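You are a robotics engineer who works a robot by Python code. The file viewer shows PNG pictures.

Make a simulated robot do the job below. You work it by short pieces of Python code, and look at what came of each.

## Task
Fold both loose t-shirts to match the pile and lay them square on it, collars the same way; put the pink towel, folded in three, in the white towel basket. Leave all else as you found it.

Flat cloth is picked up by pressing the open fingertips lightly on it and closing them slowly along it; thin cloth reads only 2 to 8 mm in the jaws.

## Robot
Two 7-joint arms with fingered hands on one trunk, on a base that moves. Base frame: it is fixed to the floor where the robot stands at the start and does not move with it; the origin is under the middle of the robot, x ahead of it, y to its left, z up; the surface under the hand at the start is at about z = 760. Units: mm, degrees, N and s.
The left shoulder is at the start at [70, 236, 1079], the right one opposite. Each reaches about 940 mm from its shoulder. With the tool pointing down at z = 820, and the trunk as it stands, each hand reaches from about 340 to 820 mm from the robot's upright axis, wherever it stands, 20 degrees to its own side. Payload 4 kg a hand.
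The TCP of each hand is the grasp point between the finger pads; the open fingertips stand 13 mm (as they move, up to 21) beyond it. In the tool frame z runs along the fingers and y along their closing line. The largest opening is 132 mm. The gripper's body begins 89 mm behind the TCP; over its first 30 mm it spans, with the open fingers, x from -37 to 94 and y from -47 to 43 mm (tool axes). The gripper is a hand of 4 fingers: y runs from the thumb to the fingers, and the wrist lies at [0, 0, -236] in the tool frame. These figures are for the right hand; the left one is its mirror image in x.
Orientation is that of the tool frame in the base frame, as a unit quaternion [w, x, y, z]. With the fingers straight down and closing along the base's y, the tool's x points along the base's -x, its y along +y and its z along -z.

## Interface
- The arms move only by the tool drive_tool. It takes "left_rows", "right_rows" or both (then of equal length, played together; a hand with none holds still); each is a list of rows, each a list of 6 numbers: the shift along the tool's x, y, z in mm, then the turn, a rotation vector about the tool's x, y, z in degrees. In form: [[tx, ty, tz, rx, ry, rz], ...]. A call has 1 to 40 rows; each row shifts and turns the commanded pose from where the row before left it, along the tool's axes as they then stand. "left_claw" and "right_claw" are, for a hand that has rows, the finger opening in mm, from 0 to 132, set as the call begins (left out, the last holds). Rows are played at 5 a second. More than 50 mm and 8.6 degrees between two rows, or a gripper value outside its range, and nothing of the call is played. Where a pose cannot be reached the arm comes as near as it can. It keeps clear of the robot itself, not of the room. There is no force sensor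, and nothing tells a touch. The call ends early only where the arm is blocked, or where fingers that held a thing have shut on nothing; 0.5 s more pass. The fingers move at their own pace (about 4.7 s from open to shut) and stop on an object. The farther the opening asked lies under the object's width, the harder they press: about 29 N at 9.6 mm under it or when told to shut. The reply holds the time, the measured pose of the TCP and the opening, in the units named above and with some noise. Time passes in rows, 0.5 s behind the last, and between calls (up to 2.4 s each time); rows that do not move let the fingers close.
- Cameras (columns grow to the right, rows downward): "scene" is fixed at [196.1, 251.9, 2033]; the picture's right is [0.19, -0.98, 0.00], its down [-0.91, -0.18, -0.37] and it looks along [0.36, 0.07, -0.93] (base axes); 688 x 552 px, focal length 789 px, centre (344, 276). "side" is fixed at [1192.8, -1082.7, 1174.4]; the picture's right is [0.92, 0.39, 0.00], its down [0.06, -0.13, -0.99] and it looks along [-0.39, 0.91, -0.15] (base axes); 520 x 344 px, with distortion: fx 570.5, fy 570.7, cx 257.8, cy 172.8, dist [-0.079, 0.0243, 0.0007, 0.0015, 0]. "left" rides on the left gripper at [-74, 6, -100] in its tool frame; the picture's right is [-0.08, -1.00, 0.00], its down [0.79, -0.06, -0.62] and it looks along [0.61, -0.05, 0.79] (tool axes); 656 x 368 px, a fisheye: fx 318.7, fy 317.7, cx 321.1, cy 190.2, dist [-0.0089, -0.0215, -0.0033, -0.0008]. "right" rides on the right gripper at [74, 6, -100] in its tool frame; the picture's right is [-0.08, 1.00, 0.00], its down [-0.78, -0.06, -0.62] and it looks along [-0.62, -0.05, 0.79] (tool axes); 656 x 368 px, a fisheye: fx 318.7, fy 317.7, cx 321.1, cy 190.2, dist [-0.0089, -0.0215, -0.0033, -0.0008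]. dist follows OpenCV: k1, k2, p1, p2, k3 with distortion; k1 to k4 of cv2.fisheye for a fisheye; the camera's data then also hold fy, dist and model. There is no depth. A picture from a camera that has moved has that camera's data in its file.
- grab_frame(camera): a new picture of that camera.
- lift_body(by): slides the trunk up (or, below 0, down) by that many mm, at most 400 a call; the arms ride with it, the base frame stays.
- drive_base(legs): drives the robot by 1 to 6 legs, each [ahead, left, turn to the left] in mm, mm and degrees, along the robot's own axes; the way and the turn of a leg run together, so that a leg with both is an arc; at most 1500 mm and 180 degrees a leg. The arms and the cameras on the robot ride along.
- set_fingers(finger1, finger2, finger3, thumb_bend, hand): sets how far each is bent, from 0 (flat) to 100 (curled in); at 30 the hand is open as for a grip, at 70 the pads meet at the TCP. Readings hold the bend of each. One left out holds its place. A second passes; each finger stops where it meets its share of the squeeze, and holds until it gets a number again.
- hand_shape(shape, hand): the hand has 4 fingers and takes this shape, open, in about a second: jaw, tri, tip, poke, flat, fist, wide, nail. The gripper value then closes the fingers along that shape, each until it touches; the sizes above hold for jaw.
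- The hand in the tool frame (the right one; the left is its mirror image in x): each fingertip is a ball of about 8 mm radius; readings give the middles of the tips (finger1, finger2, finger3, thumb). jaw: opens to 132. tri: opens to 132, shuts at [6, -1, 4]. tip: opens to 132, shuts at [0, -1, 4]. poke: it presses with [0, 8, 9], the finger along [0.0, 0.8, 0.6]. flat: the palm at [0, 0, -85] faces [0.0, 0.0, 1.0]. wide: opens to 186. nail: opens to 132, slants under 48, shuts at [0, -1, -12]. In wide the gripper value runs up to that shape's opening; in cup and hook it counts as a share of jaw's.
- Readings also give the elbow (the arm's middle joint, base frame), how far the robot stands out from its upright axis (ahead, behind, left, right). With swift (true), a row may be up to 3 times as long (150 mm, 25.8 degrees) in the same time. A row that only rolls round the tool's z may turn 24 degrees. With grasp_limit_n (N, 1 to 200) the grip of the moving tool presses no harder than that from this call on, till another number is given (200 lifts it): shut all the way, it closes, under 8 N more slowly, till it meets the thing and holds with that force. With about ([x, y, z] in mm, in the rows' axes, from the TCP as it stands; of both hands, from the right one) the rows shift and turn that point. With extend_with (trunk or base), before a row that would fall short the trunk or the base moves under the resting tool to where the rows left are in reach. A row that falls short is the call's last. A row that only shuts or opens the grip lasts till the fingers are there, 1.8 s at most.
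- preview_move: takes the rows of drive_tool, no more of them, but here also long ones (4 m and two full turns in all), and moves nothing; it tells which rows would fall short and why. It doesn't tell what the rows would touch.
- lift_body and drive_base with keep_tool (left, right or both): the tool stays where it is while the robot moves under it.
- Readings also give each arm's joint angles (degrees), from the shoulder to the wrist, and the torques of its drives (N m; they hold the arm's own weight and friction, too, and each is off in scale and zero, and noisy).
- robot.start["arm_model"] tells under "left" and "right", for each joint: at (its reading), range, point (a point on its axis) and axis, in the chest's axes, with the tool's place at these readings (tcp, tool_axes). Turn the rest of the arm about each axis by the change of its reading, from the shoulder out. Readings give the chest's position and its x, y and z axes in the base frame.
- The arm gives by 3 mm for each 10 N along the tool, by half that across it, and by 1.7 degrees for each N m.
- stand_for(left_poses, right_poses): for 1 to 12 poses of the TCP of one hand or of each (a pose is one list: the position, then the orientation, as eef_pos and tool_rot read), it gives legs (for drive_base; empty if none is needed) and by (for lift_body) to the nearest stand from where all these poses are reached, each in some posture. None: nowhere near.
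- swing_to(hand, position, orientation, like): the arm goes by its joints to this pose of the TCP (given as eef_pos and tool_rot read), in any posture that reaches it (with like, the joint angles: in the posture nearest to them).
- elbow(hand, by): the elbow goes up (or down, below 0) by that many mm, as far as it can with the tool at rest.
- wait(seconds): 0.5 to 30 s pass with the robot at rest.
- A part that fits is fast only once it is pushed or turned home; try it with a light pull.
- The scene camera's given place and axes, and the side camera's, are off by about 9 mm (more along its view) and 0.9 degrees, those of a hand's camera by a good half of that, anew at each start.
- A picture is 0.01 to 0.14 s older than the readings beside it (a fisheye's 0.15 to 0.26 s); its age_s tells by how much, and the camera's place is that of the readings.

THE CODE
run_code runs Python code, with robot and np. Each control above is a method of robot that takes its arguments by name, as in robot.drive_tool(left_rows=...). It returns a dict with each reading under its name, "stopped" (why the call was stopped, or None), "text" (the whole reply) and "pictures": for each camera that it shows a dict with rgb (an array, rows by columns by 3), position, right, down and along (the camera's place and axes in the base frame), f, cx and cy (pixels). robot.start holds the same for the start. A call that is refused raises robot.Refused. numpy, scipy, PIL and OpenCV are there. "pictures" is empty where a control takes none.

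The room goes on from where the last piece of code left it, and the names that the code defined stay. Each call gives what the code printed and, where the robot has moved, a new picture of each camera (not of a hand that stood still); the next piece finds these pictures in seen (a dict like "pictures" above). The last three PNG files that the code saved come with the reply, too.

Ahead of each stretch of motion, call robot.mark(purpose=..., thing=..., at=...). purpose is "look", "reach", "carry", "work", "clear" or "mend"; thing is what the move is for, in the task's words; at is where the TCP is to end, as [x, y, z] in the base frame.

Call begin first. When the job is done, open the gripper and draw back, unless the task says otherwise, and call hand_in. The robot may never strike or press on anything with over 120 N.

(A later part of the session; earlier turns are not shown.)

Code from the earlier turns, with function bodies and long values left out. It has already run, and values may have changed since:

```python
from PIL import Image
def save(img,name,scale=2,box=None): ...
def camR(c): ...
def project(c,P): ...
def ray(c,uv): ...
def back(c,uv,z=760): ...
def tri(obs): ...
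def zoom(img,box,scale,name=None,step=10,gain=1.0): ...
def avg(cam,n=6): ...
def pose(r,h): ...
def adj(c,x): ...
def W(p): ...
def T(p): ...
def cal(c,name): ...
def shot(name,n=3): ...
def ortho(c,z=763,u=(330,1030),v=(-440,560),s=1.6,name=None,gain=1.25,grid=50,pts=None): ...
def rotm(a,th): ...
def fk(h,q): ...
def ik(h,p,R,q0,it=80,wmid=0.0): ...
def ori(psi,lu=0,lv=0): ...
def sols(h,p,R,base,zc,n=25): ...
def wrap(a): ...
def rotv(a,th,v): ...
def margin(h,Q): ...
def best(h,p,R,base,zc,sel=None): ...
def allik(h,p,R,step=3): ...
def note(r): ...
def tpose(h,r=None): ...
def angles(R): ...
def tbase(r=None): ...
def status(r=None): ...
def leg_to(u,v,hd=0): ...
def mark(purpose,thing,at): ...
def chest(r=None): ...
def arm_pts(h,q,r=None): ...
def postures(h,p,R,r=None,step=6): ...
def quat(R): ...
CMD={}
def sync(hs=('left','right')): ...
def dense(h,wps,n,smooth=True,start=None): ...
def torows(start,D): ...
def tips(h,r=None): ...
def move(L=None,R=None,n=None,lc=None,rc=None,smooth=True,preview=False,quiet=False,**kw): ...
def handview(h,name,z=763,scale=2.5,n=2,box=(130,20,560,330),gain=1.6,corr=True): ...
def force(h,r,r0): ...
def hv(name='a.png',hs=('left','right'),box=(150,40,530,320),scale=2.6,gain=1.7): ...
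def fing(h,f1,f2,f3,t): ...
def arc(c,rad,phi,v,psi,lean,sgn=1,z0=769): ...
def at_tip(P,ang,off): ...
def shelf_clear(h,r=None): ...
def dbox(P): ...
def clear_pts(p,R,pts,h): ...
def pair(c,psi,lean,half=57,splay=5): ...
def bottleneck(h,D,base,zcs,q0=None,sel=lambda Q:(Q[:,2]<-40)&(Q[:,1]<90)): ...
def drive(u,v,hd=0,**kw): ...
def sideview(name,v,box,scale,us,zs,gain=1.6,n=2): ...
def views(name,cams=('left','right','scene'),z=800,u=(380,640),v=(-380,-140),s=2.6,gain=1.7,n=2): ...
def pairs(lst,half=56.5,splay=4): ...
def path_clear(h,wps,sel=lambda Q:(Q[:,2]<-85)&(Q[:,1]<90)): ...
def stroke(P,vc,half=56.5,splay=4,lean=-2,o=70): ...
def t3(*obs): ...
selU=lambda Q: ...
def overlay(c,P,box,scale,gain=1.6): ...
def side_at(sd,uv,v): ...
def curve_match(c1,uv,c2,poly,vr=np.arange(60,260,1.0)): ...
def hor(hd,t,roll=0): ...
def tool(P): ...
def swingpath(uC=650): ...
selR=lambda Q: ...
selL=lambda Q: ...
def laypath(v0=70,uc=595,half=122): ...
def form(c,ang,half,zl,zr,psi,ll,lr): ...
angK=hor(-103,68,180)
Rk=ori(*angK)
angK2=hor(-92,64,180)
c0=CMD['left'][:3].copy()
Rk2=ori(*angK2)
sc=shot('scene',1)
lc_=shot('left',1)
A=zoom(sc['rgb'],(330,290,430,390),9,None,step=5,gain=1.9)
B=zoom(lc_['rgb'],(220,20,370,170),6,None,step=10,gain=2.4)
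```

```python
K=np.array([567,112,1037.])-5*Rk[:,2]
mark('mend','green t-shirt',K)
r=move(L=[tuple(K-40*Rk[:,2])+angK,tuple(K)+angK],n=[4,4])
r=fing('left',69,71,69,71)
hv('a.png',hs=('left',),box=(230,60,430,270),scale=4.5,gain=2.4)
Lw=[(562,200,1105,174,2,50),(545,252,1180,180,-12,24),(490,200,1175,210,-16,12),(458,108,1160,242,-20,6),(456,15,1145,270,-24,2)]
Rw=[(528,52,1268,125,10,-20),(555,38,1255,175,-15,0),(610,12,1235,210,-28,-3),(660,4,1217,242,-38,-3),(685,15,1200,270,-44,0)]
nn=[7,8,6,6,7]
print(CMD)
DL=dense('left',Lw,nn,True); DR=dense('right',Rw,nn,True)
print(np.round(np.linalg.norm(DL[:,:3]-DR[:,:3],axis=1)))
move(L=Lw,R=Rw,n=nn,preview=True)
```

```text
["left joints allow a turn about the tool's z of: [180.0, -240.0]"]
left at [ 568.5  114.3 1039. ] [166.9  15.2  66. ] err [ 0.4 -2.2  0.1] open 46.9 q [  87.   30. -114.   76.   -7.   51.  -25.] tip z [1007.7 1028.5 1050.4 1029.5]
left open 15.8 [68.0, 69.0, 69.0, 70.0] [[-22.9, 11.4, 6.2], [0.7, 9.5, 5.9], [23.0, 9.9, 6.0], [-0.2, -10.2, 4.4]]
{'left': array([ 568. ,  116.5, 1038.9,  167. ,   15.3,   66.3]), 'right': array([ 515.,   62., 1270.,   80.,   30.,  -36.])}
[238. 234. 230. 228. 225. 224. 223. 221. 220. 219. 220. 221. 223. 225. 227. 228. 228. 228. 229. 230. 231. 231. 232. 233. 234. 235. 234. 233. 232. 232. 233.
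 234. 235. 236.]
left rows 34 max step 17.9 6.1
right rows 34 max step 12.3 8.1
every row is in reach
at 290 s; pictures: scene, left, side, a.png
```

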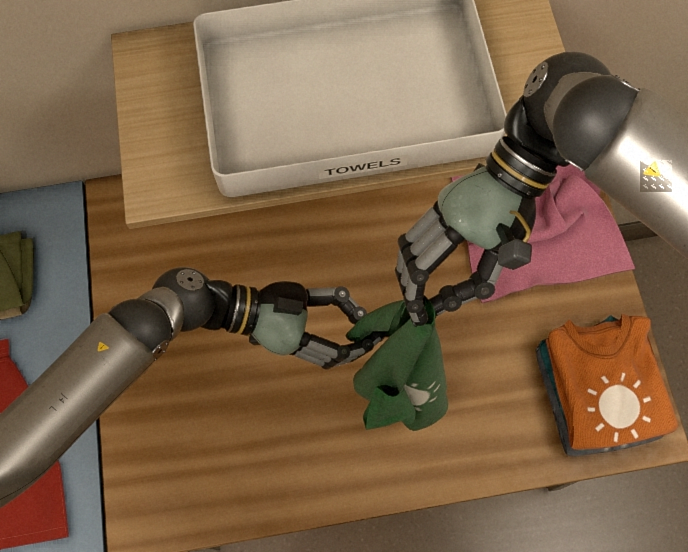

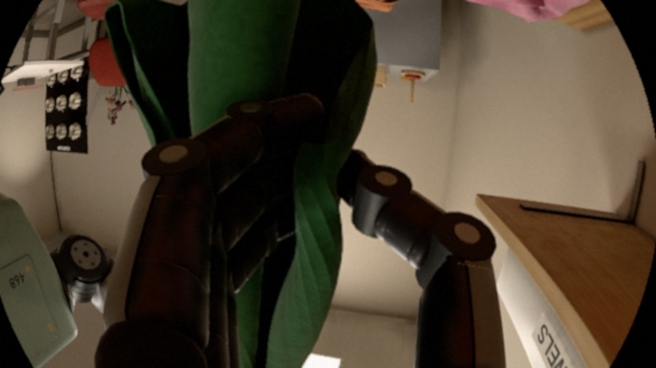

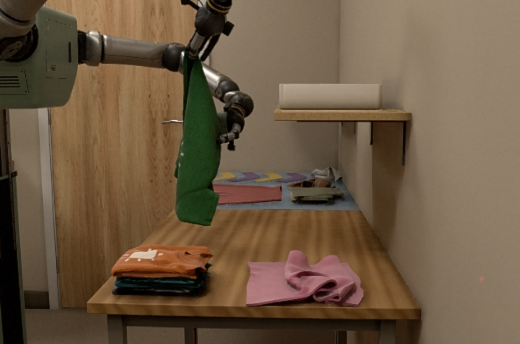

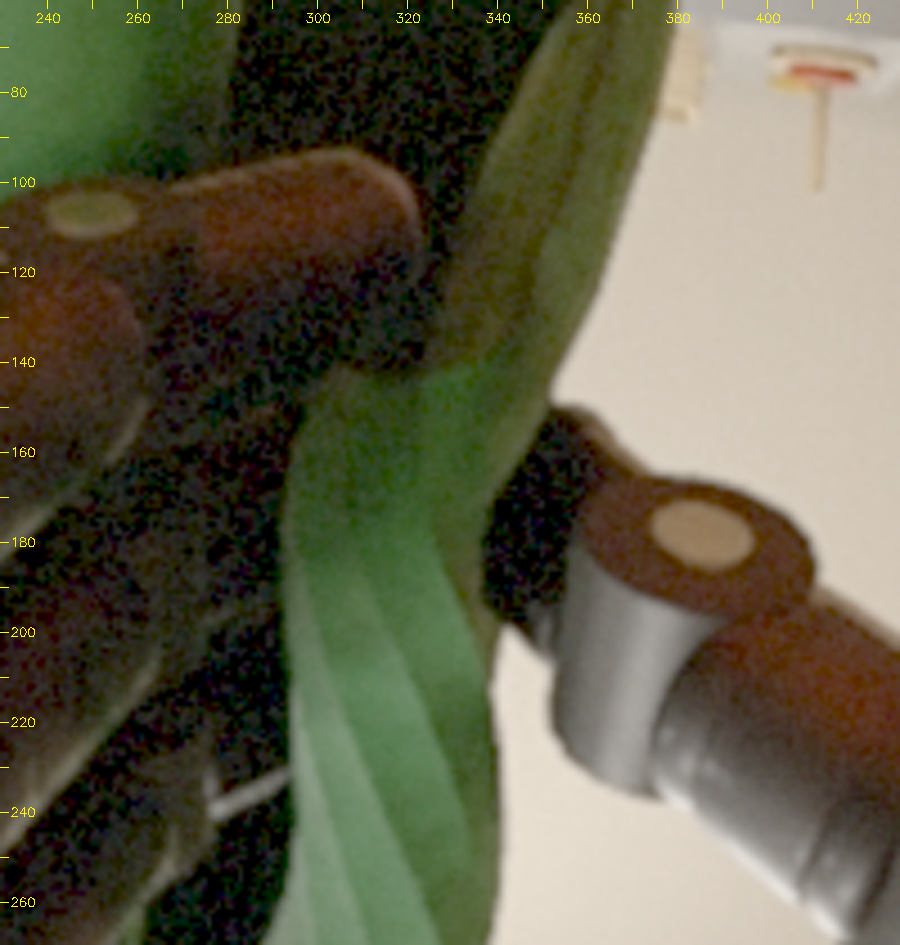

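```python
Lw=[(562,200,1105,174,2,50),(545,250,1182,180,-12,24),(492,198,1177,210,-16,12),(461,107,1162,242,-20,6),(460,15,1147,270,-24,2)]
Rw=[(528,52,1268,125,10,-20),(555,38,1255,175,-15,0),(609,13,1235,210,-28,-3),(658,5,1217,242,-38,-3),(683,15,1200,270,-44,0)]
mark('carry','green t-shirt',Lw[-1][:3])
r=move(L=Lw,R=Rw,n=[7,9,7,7,8])
```

```text
["left joints allow a turn about the tool's z of: [90.0, -60.0]", "right joints allow a turn about the tool's z of: [290.0, -70.0]"]
left at [ 460.8   13.1 1146.5] [-90.  -24.2   1.9] err [ 0.8 -1.9 -0.5] open 15.6 q [ 130.  -10. -105.  100.  -68.   11.  111.] tip z [1123.4 1133.7 1142.8 1134.1]
right at [ 683.3   14.3 1199.3] [-90.4 -44.1   0.1] err [ 0.3 -0.7 -0.7] open 15.2 q [ 130.   25. -125.  102.  -55.  -11. -105.] tip z [1203.4 1188.5 1172.7 1189.4]
at 299 s; pictures: scene, right, left, side
```

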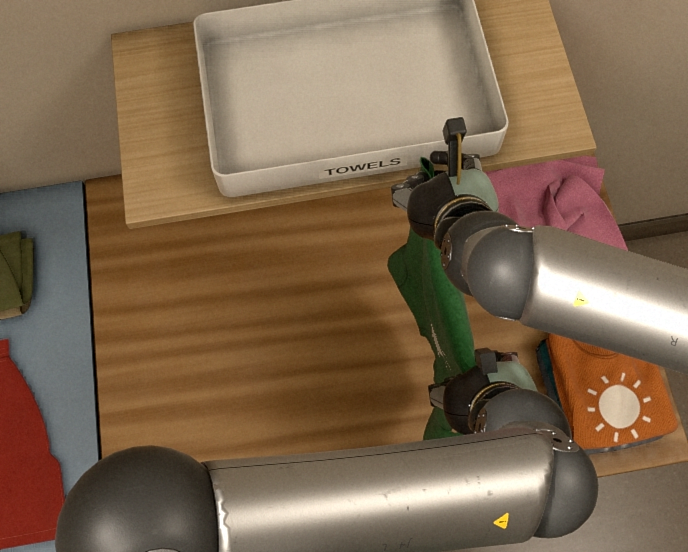

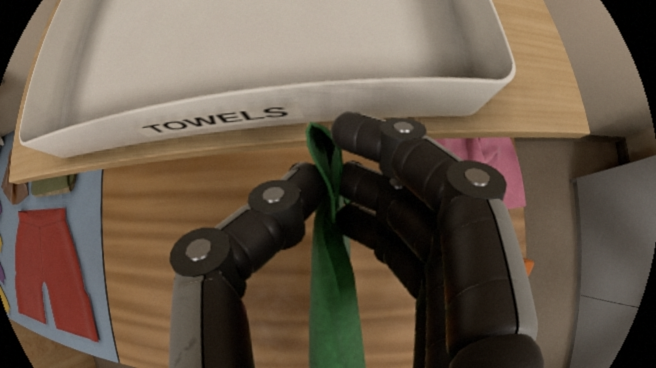

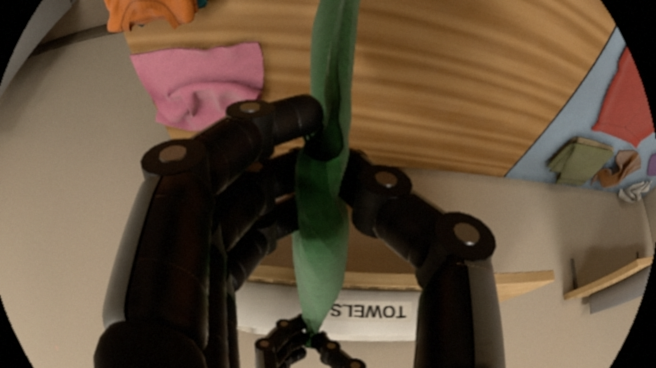

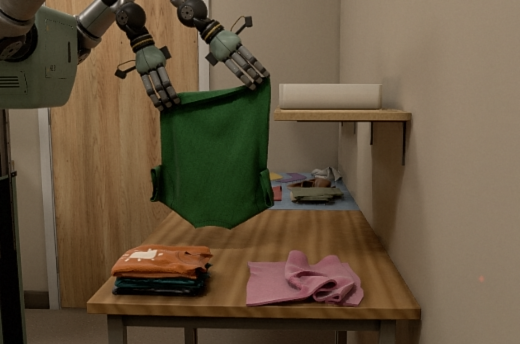

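```python
c,im=sideview('a.png',15,(110,50,330,270),5,[350,400,450,500,550,600,650,700,750,800],[760,800,900,1000,1100,1200],gain=1.9,n=1)
```

```text
at 302 s; pictures: a.png
```

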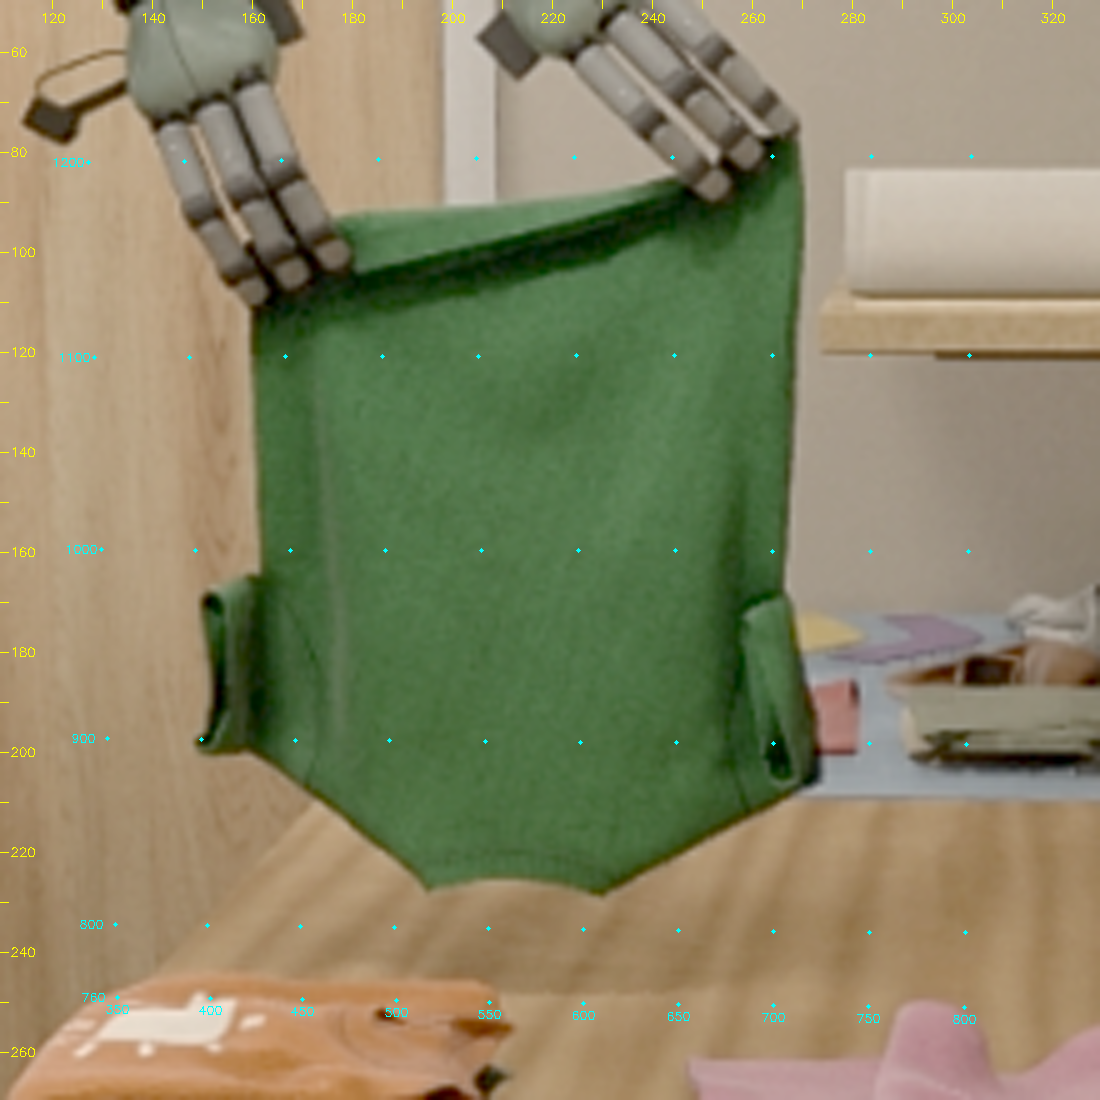

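```python
Lw=[(463,30,1090,270,-24,3),(465,108,1005,270,-23,9),(467,190,915,270,-21,16)]
Rw=[(686,30,1143,270,-44,2),(688,108,1058,270,-44,4),(690,190,968,270,-44,6)]
move(L=Lw,R=Rw,n=[4,6,6],preview=True)
print(path_clear('right',Rw,selR))
for l,r_ in zip(Lw,Rw): print(best('left',l[:3],ori(*l[3:]),tbase(),1321,selL),best('right',r_[:3],ori(*r_[3:]),tbase(),1321,selR))
b2=[0,365,0]
for l,r_ in [(Lw[-1],Rw[-1]),((474,270,835,270,-18,26),(697,275,885,270,-42,6)),((482,350,788,270,-15,36),(704,402,790,270,-36,6))]:
    print(best('left',l[:3],ori(*l[3:]),b2,1321,selL),best('right',r_[:3],ori(*r_[3:]),b2,1321,selR))
```

```text
left rows 16 max step 20.9 1.3
right rows 16 max step 20.9 0.5
every row is in reach
[78.6, 46.2, 32.3]
(15, [122, -8, -110, 102, -65, 2, 111], [341, 304, 1492]) (25, [117, 23, -118, 98, -59, -20, -108], [344, -198, 1460])
(26, [115, 5, -121, 116, -52, -14, 108], [371, 384, 1454]) (25, [107, 9, -120, 88, -59, -26, -102], [381, -111, 1410])
(27, [85, 33, -108, 117, -52, -31, 75], [354, 549, 1283]) (25, [67, 2, -75, 67, -59, -65, -144], [370, -71, 1195])
(20, [80, -3, -102, 93, -63, -32, 90], [406, 550, 1257]) (34, [92, 32, -113, 96, -50, -43, -123], [377, -30, 1318])
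(43, [62, 20, -96, 99, -41, -35, 57], [362, 691, 1159]) (36, [80, 18, -109, 80, -48, -45, -126], [399, 53, 1249])
(48, [38, 35, -74, 96, -35, -22, 27], [262, 772, 1089]) (16, [61, -7, -93, 39, -37, -44, -153], [365, 203, 1156])
at 304 s; pictures: scene, side
```

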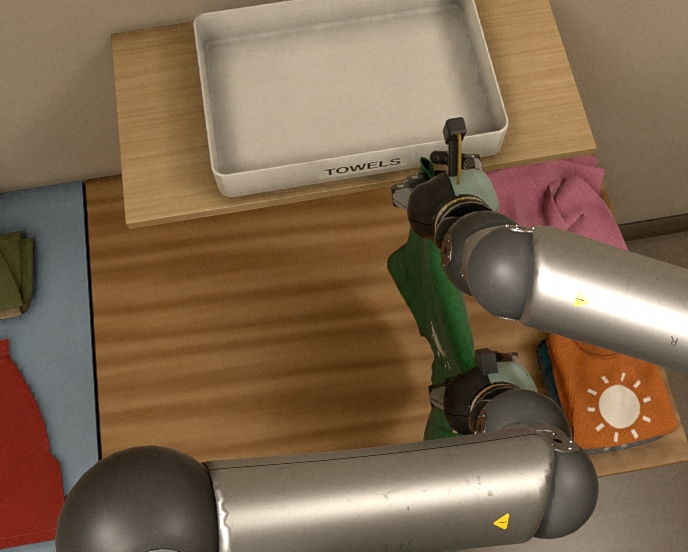

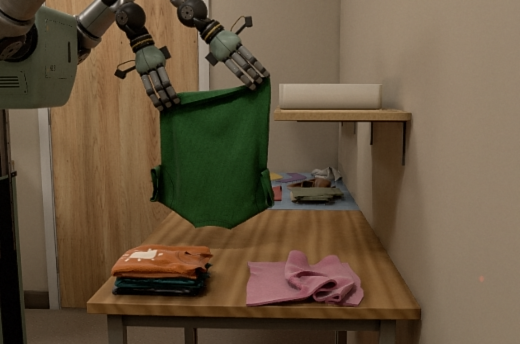

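```python
Lw=[(463,26,1094,270,-24,3),(464,70,1062,270,-24,6),(465,130,992,270,-23,10),(467,190,920,270,-21,16)]
Rw=[(686,26,1147,270,-44,2),(687,70,1115,270,-44,3),(688,130,1045,270,-44,4),(690,190,973,270,-44,6)]
mark('carry','green t-shirt',(704,402,790))
r=move(L=Lw,R=Rw,n=[4,4,5,5])
c,im=sideview('a.png',60,(110,70,330,290),5,[350,400,450,500,550,600,650,700,750,800],[760,800,900,1000],gain=1.9,n=1)
```

```text
["left joints allow a turn about the tool's z of: [260.0, -100.0]", "right joints allow a turn about the tool's z of: [360.0, -50.0]"]
left at [467.5 188.5 920.3] [-89.9 -20.9  15.9] err [ 0.5 -1.5  0.3] open 15.6 q [ 100.   25. -126.  120.  -40.  -28.   85.] tip z [900.9 909.8 917.7 905.6]
right at [691.  191.6 974. ] [-90.4 -44.3   5.9] err [1.  1.6 1. ] open 15.2 q [  97.   -8. -123.   72.  -59.  -28.  -98.] tip z [979.1 964.  948.2 963.2]
at 308 s; pictures: scene, right, left, side, a.png
```

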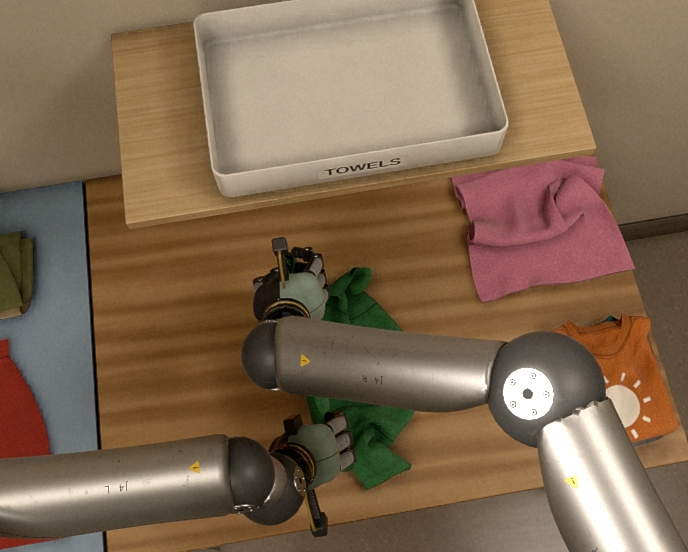

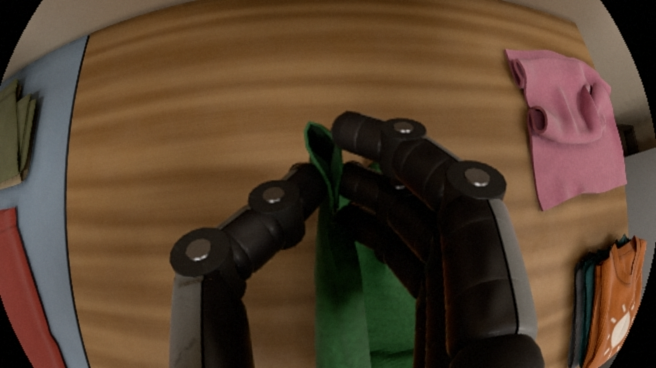

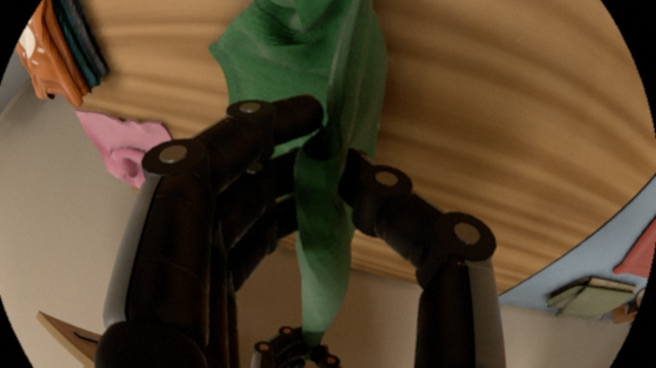

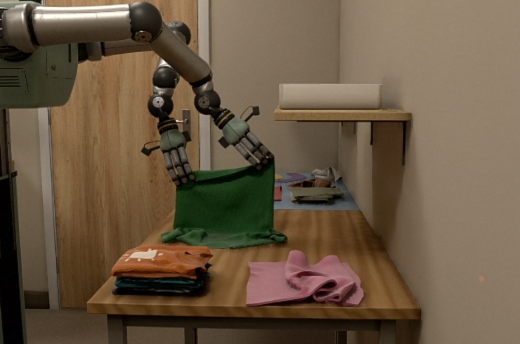

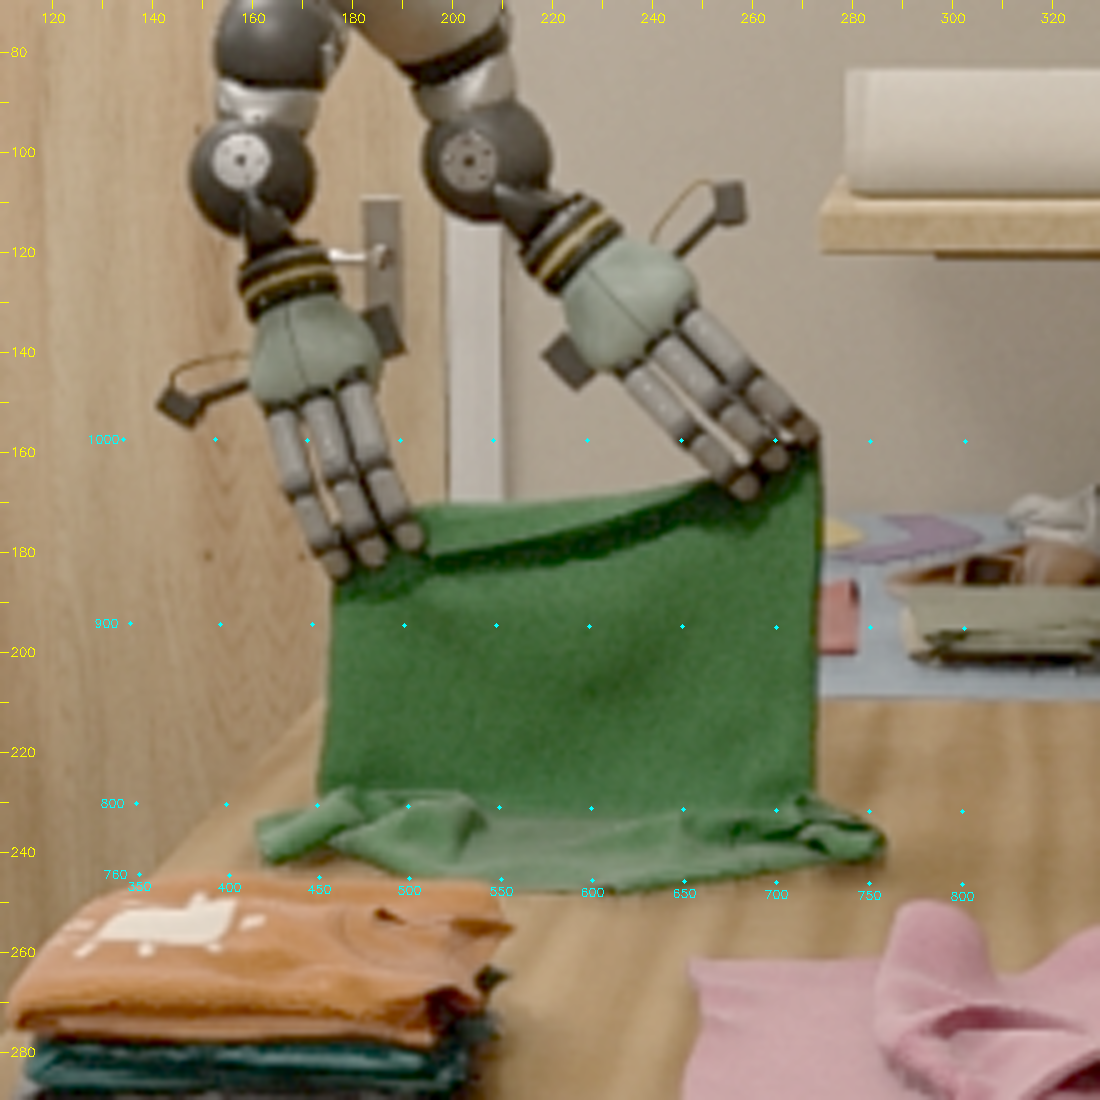

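```python
r=drive(0,410,0,keep_tool='both')
CMD['left'][3]%=360; CMD['right'][3]%=360
print(CMD, np.linalg.norm(CMD['left'][:3]-CMD['right'][:3]))
Lw=[(471,270,858,270,-19,22),(478,345,806,270,-17,30),(486,396,790,270,-15,36)]
Rw=[(694,278,910,270,-43,6),(701,375,838,270,-40,6),(709,448,794,270,-36,6)]
for l,r_ in zip(Lw,Rw): print(np.round(np.linalg.norm(np.array(l[:3])-r_[:3])))
move(L=Lw,R=Rw,n=[6,6,6],preview=True)
print(path_clear('right',Rw,selR))
```

```text
t 314.2 base [  3.  409.3   0.2] chest z 1318.7
left [467.3 184.8 919.9] [-90.  -21.   15.9] open 15.6 q [  93.3  -16.  -114.    87.4  -54.3  -20.1  101.8] elbow [ 396.9  523.2 1325. ]
right [690.7 187.5 973.2] [-90.4 -44.1   6. ] open 15.2 q [ 108.3   29.7 -137.4  102.2  -38.4  -35.2 -113.6] elbow [ 377.    21.9 1394.9]
{'left': array([467.3, 184.8, 919.9, 270. , -21. ,  15.9]), 'right': array([690.7, 187.5, 973.2, 269.6, -44.1,   6. ])} 229.6555246450649
229.0
227.0
229.0
left rows 18 max step 18.6 1.4
right rows 18 max step 21.4 0.7
every row is in reach
[62.6, 123.5, 145.7]
at 315 s; pictures: scene, right, side
```

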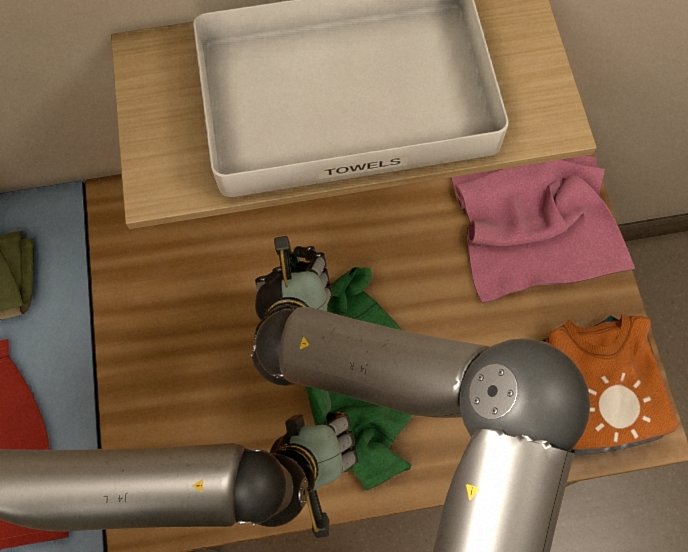

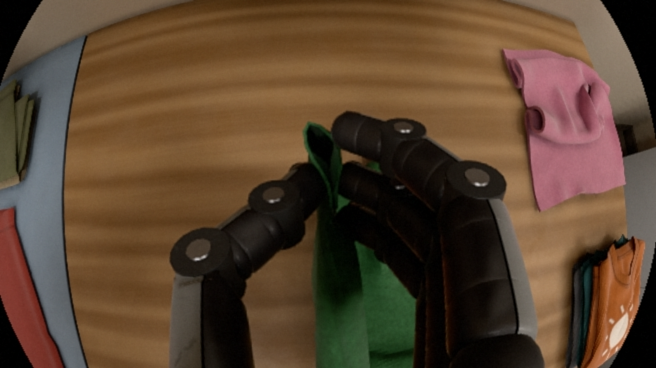

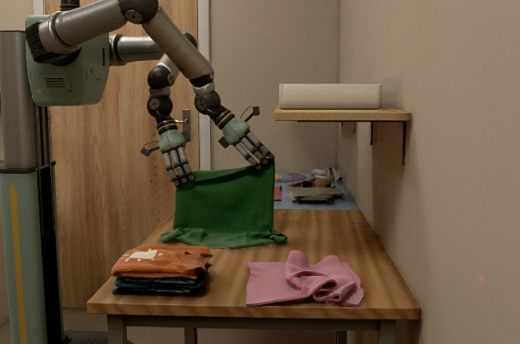

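```python
r=move(L=Lw,R=Rw,n=[6,6,6])
sc=shot('scene',2); ortho(sc,z=768,u=(330,860),v=(-20,540),s=2.2,name='a.png',gain=1.6);
c,im=sideview('b.png',250,(130,150,330,270),7,[350,400,450,500,550,600,650,700,750,800],[760,800],gain=1.9,n=1)
```

```text
["left joints allow a turn about the tool's z of: [240.0, -190.0]", "right joints allow a turn about the tool's z of: [260.0, -70.0]"]
left at [486.5 398.2 790.4] [-90.1 -15.2  36. ] err [0.5 2.2 0.4] open 15.6 q [  72.   31. -122.   99.  -10.  -15.   52.] tip z [777.2 783.5 789.2 773. ]
right at [708.8 449.1 794.2] [-89.8 -36.2   5.7] err [-0.2  1.1  0.2] open 15.2 q [  72.  -12. -121.   41.  -45.  -27. -123.] tip z [796.3 783.8 770.3 783. ]
at 320 s; pictures: scene, right, left, side, a.png, b.png
```

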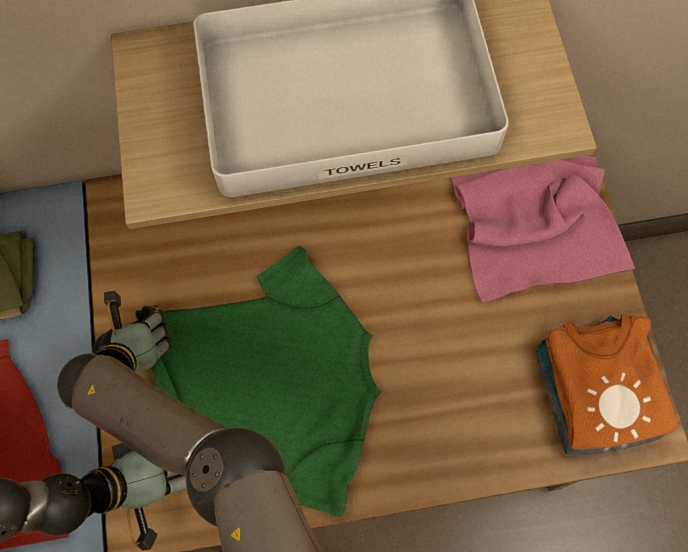

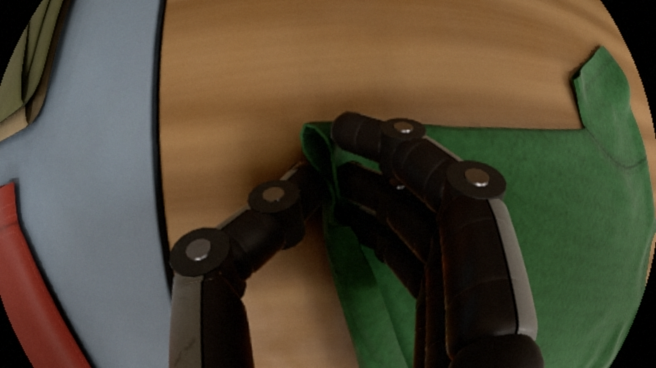

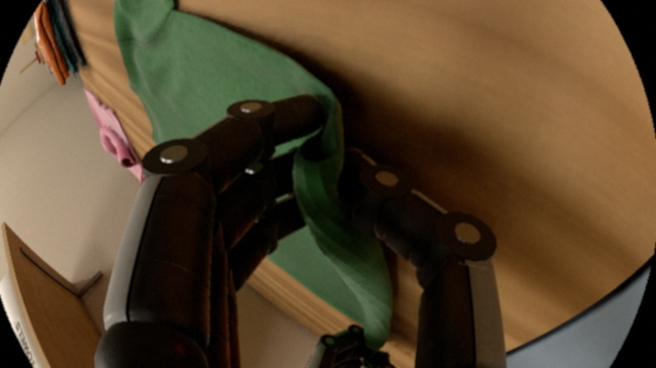

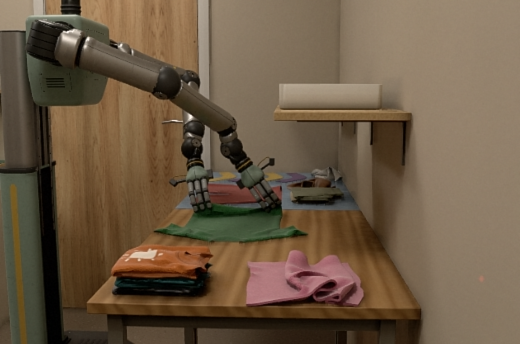

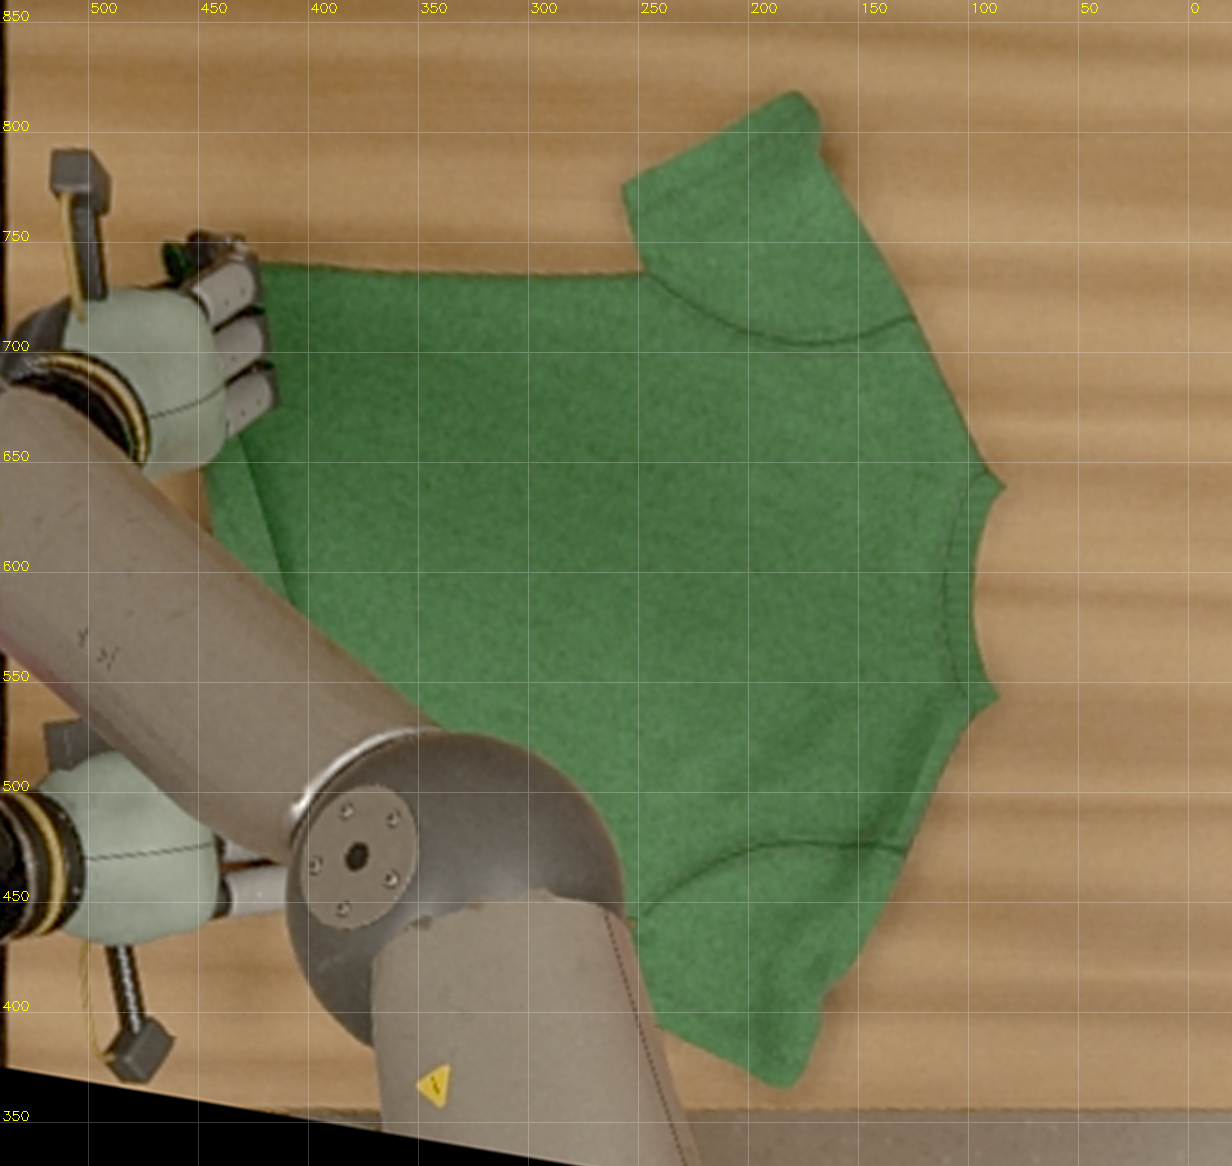

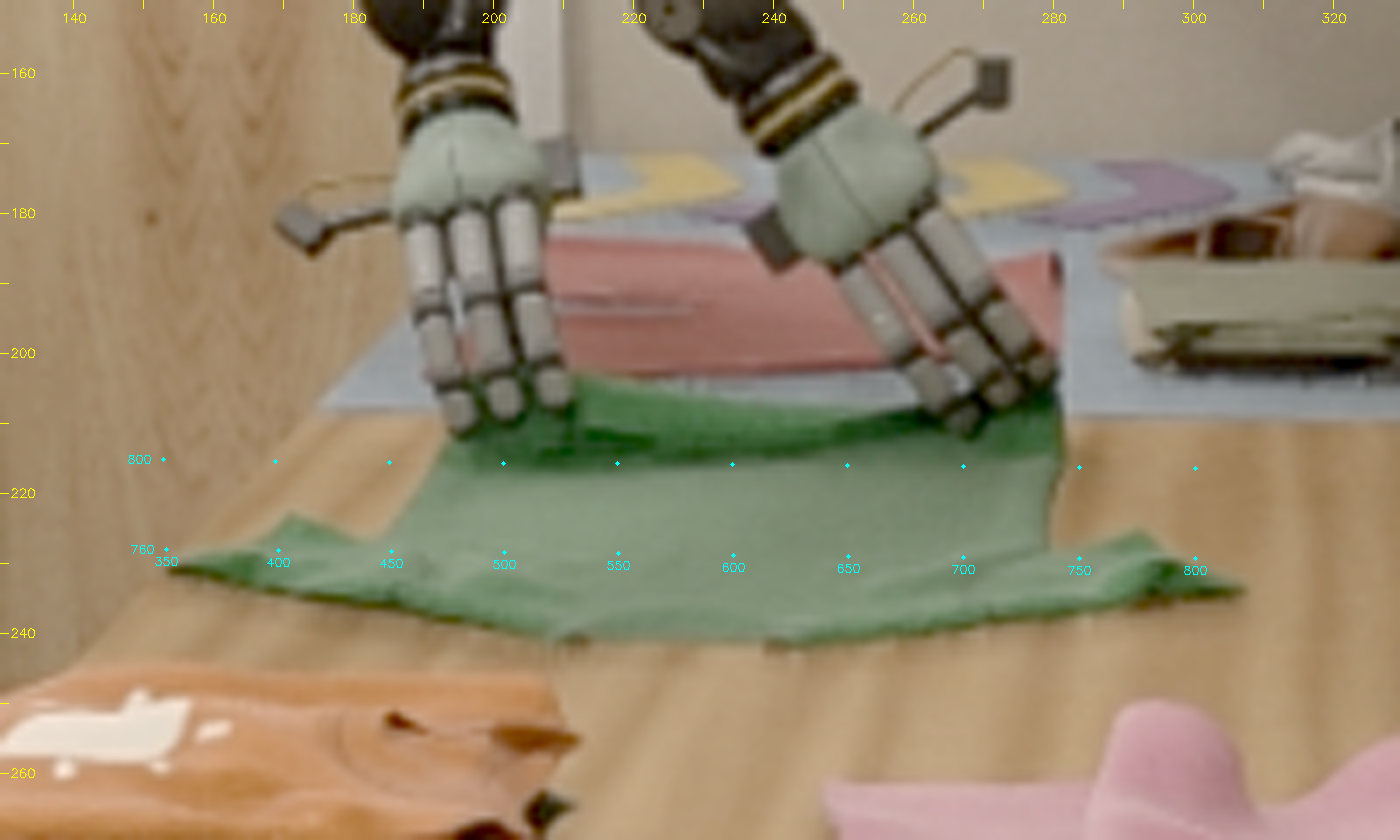

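```python
l0=tuple(CMD['left']); r0=tuple(CMD['right'])
Lw=[l0,(484,422,812,270,-14,34),(480,432,845,268,-8,24),(478,425,850,266,-4,14)]
Rw=[r0,(702,455,835,268,-32,4),(570,335,900,226,-12,-6),(402,214,835,178,0,-3)]
nn=[4,3,7,8]
mark('reach','green t-shirt',Rw[-1][:3])
r=move(L=Lw,R=Rw,n=nn,lc=60,rc=40)
```

```text
right rows 22 max step 34.1 8.8
Traceback (most recent call last):
  File "code145", line 6, in <module>
    r=move(L=Lw,R=Rw,n=nn,lc=60,rc=40)
  File "code16", line 33, in move
    r=note(robot.drive_tool(**args,**kw))
           ~~~~~~~~~~~~~~~~^^^^^^^^^^^^^
Refused: row 12 steps farther than a row can; nothing moved
at 320 s; pictures: scene, side
```

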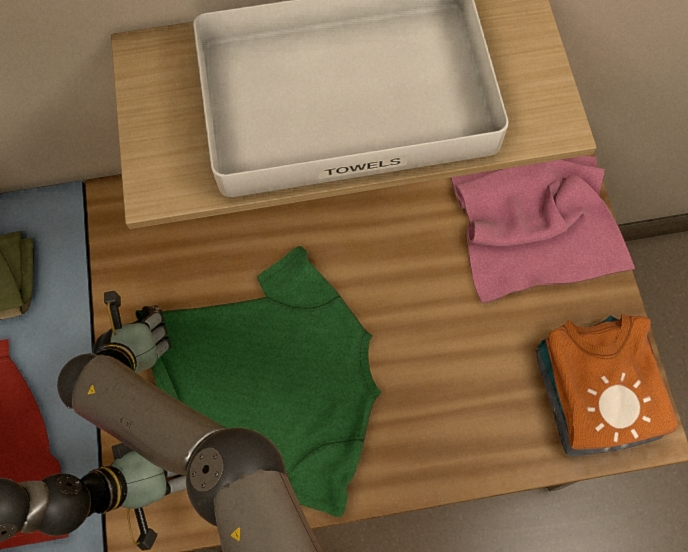

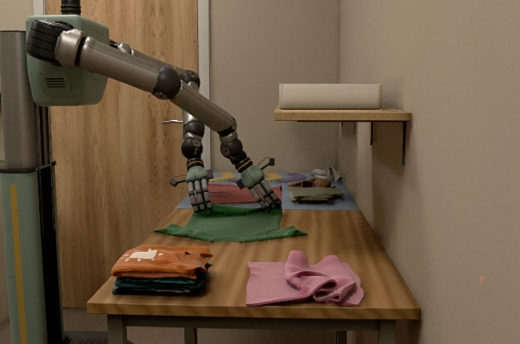

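```python
sc=shot('scene',2); lc_=shot('left',2); rc_=shot('right',2)
A=ortho(sc,z=768,u=(330,860),v=(40,540),s=2,gain=1.6); B=ortho(lc_,z=768,u=(400,780),v=(280,540),s=2.79,gain=1.8,grid=20)
Image.fromarray(np.hstack([A[:1060],B[:1060]])).save('a.png')
c,im=sideview('b.png',430,(150,170,320,250),9,[400,450,500,550,600,650,700,750],[760,800],gain=1.9,n=2)
```

```text
at 320 s; pictures: a.png, b.png
```

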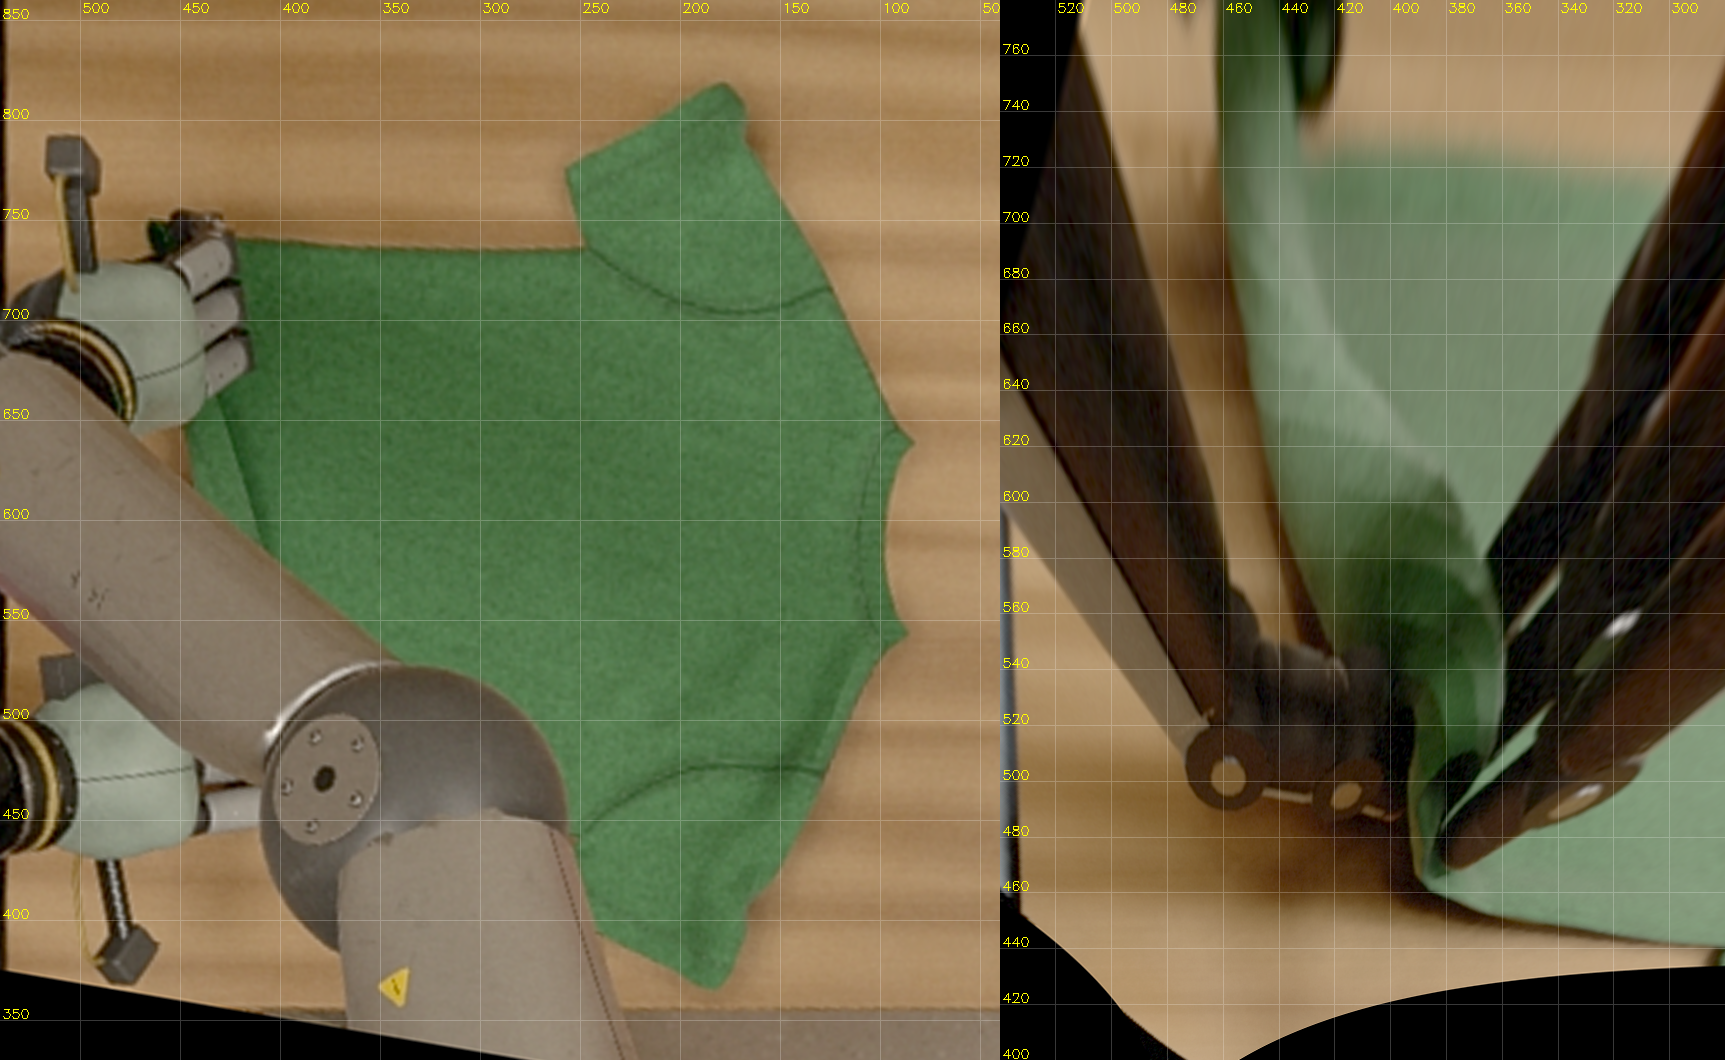

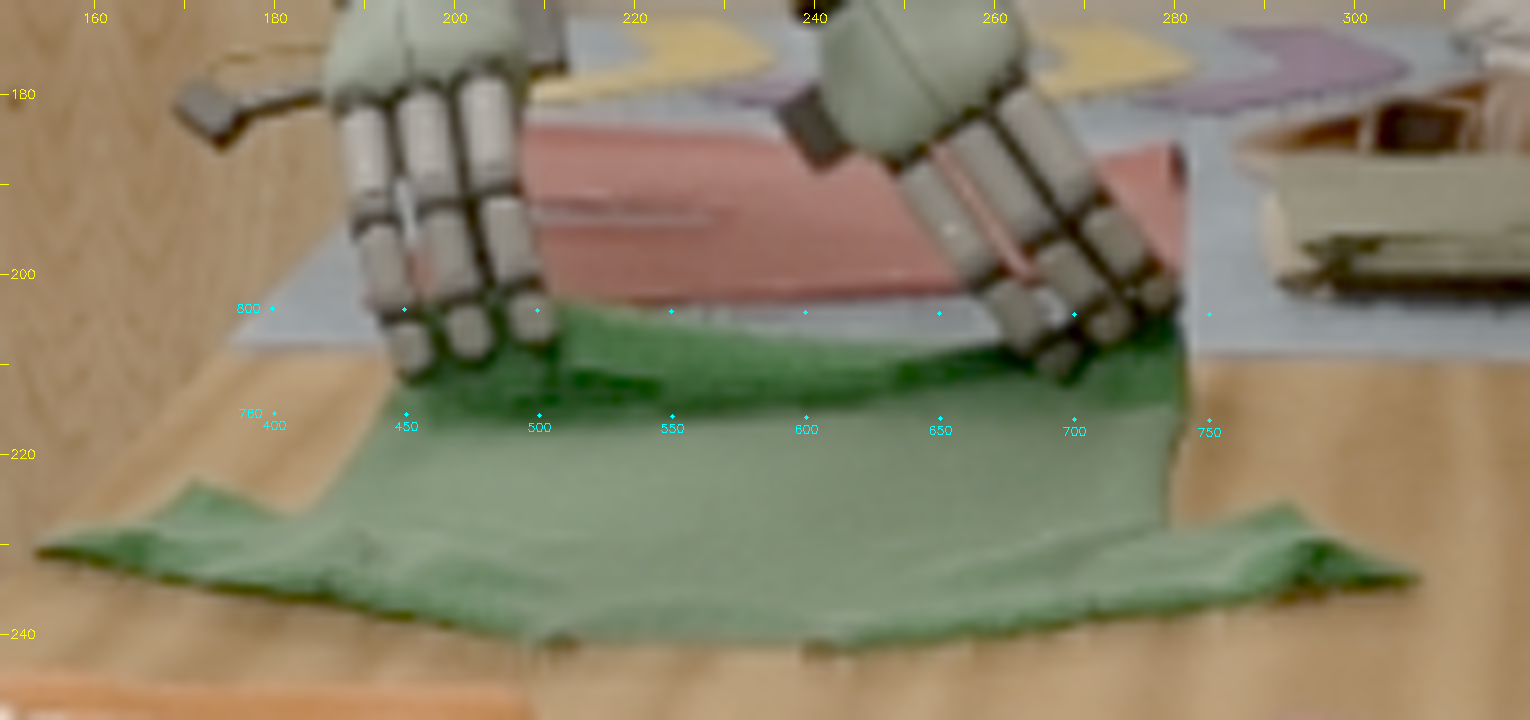

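```python
nn=[4,3,9,9]
r=move(L=Lw,R=Rw,n=nn,lc=60,rc=40)
sc=shot('scene',2); lc_=shot('left',2); rc_=shot('right',2)
A=ortho(sc,z=768,u=(330,860),v=(40,540),s=2,gain=1.6); B=ortho(lc_,z=768,u=(400,780),v=(280,540),s=2.79,gain=1.8,grid=20)
Image.fromarray(np.hstack([A[:1060],B[:1060]])).save('a.png')
c,im=sideview('b.png',430,(150,170,320,250),9,[400,450,500,550,600,650,700,750],[760,800],gain=1.9,n=2)
```

```text
["left joints allow a turn about the tool's z of: [260.0, -110.0]", "right joints allow a turn about the tool's z of: [200.0, -150.0]"]
left at [478.  425.9 850.4] [-94.1  -4.   14.1] err [0.  0.9 0.4] open 59.9 q [  89.   21. -120.  102.  -46.   -8.   74.] tip z [843.6 846.6 847.2 829.8]
right at [401.3 213.4 835.1] [178.2  -0.1  -3.1] err [-0.7 -0.6  0.1] open 40.1 q [  71.   48. -100.  116.  -70.  -21.  -23.] tip z [821.1 822.  823.6 822.9]
at 327 s; pictures: scene, right, left, side, a.png, b.png
```

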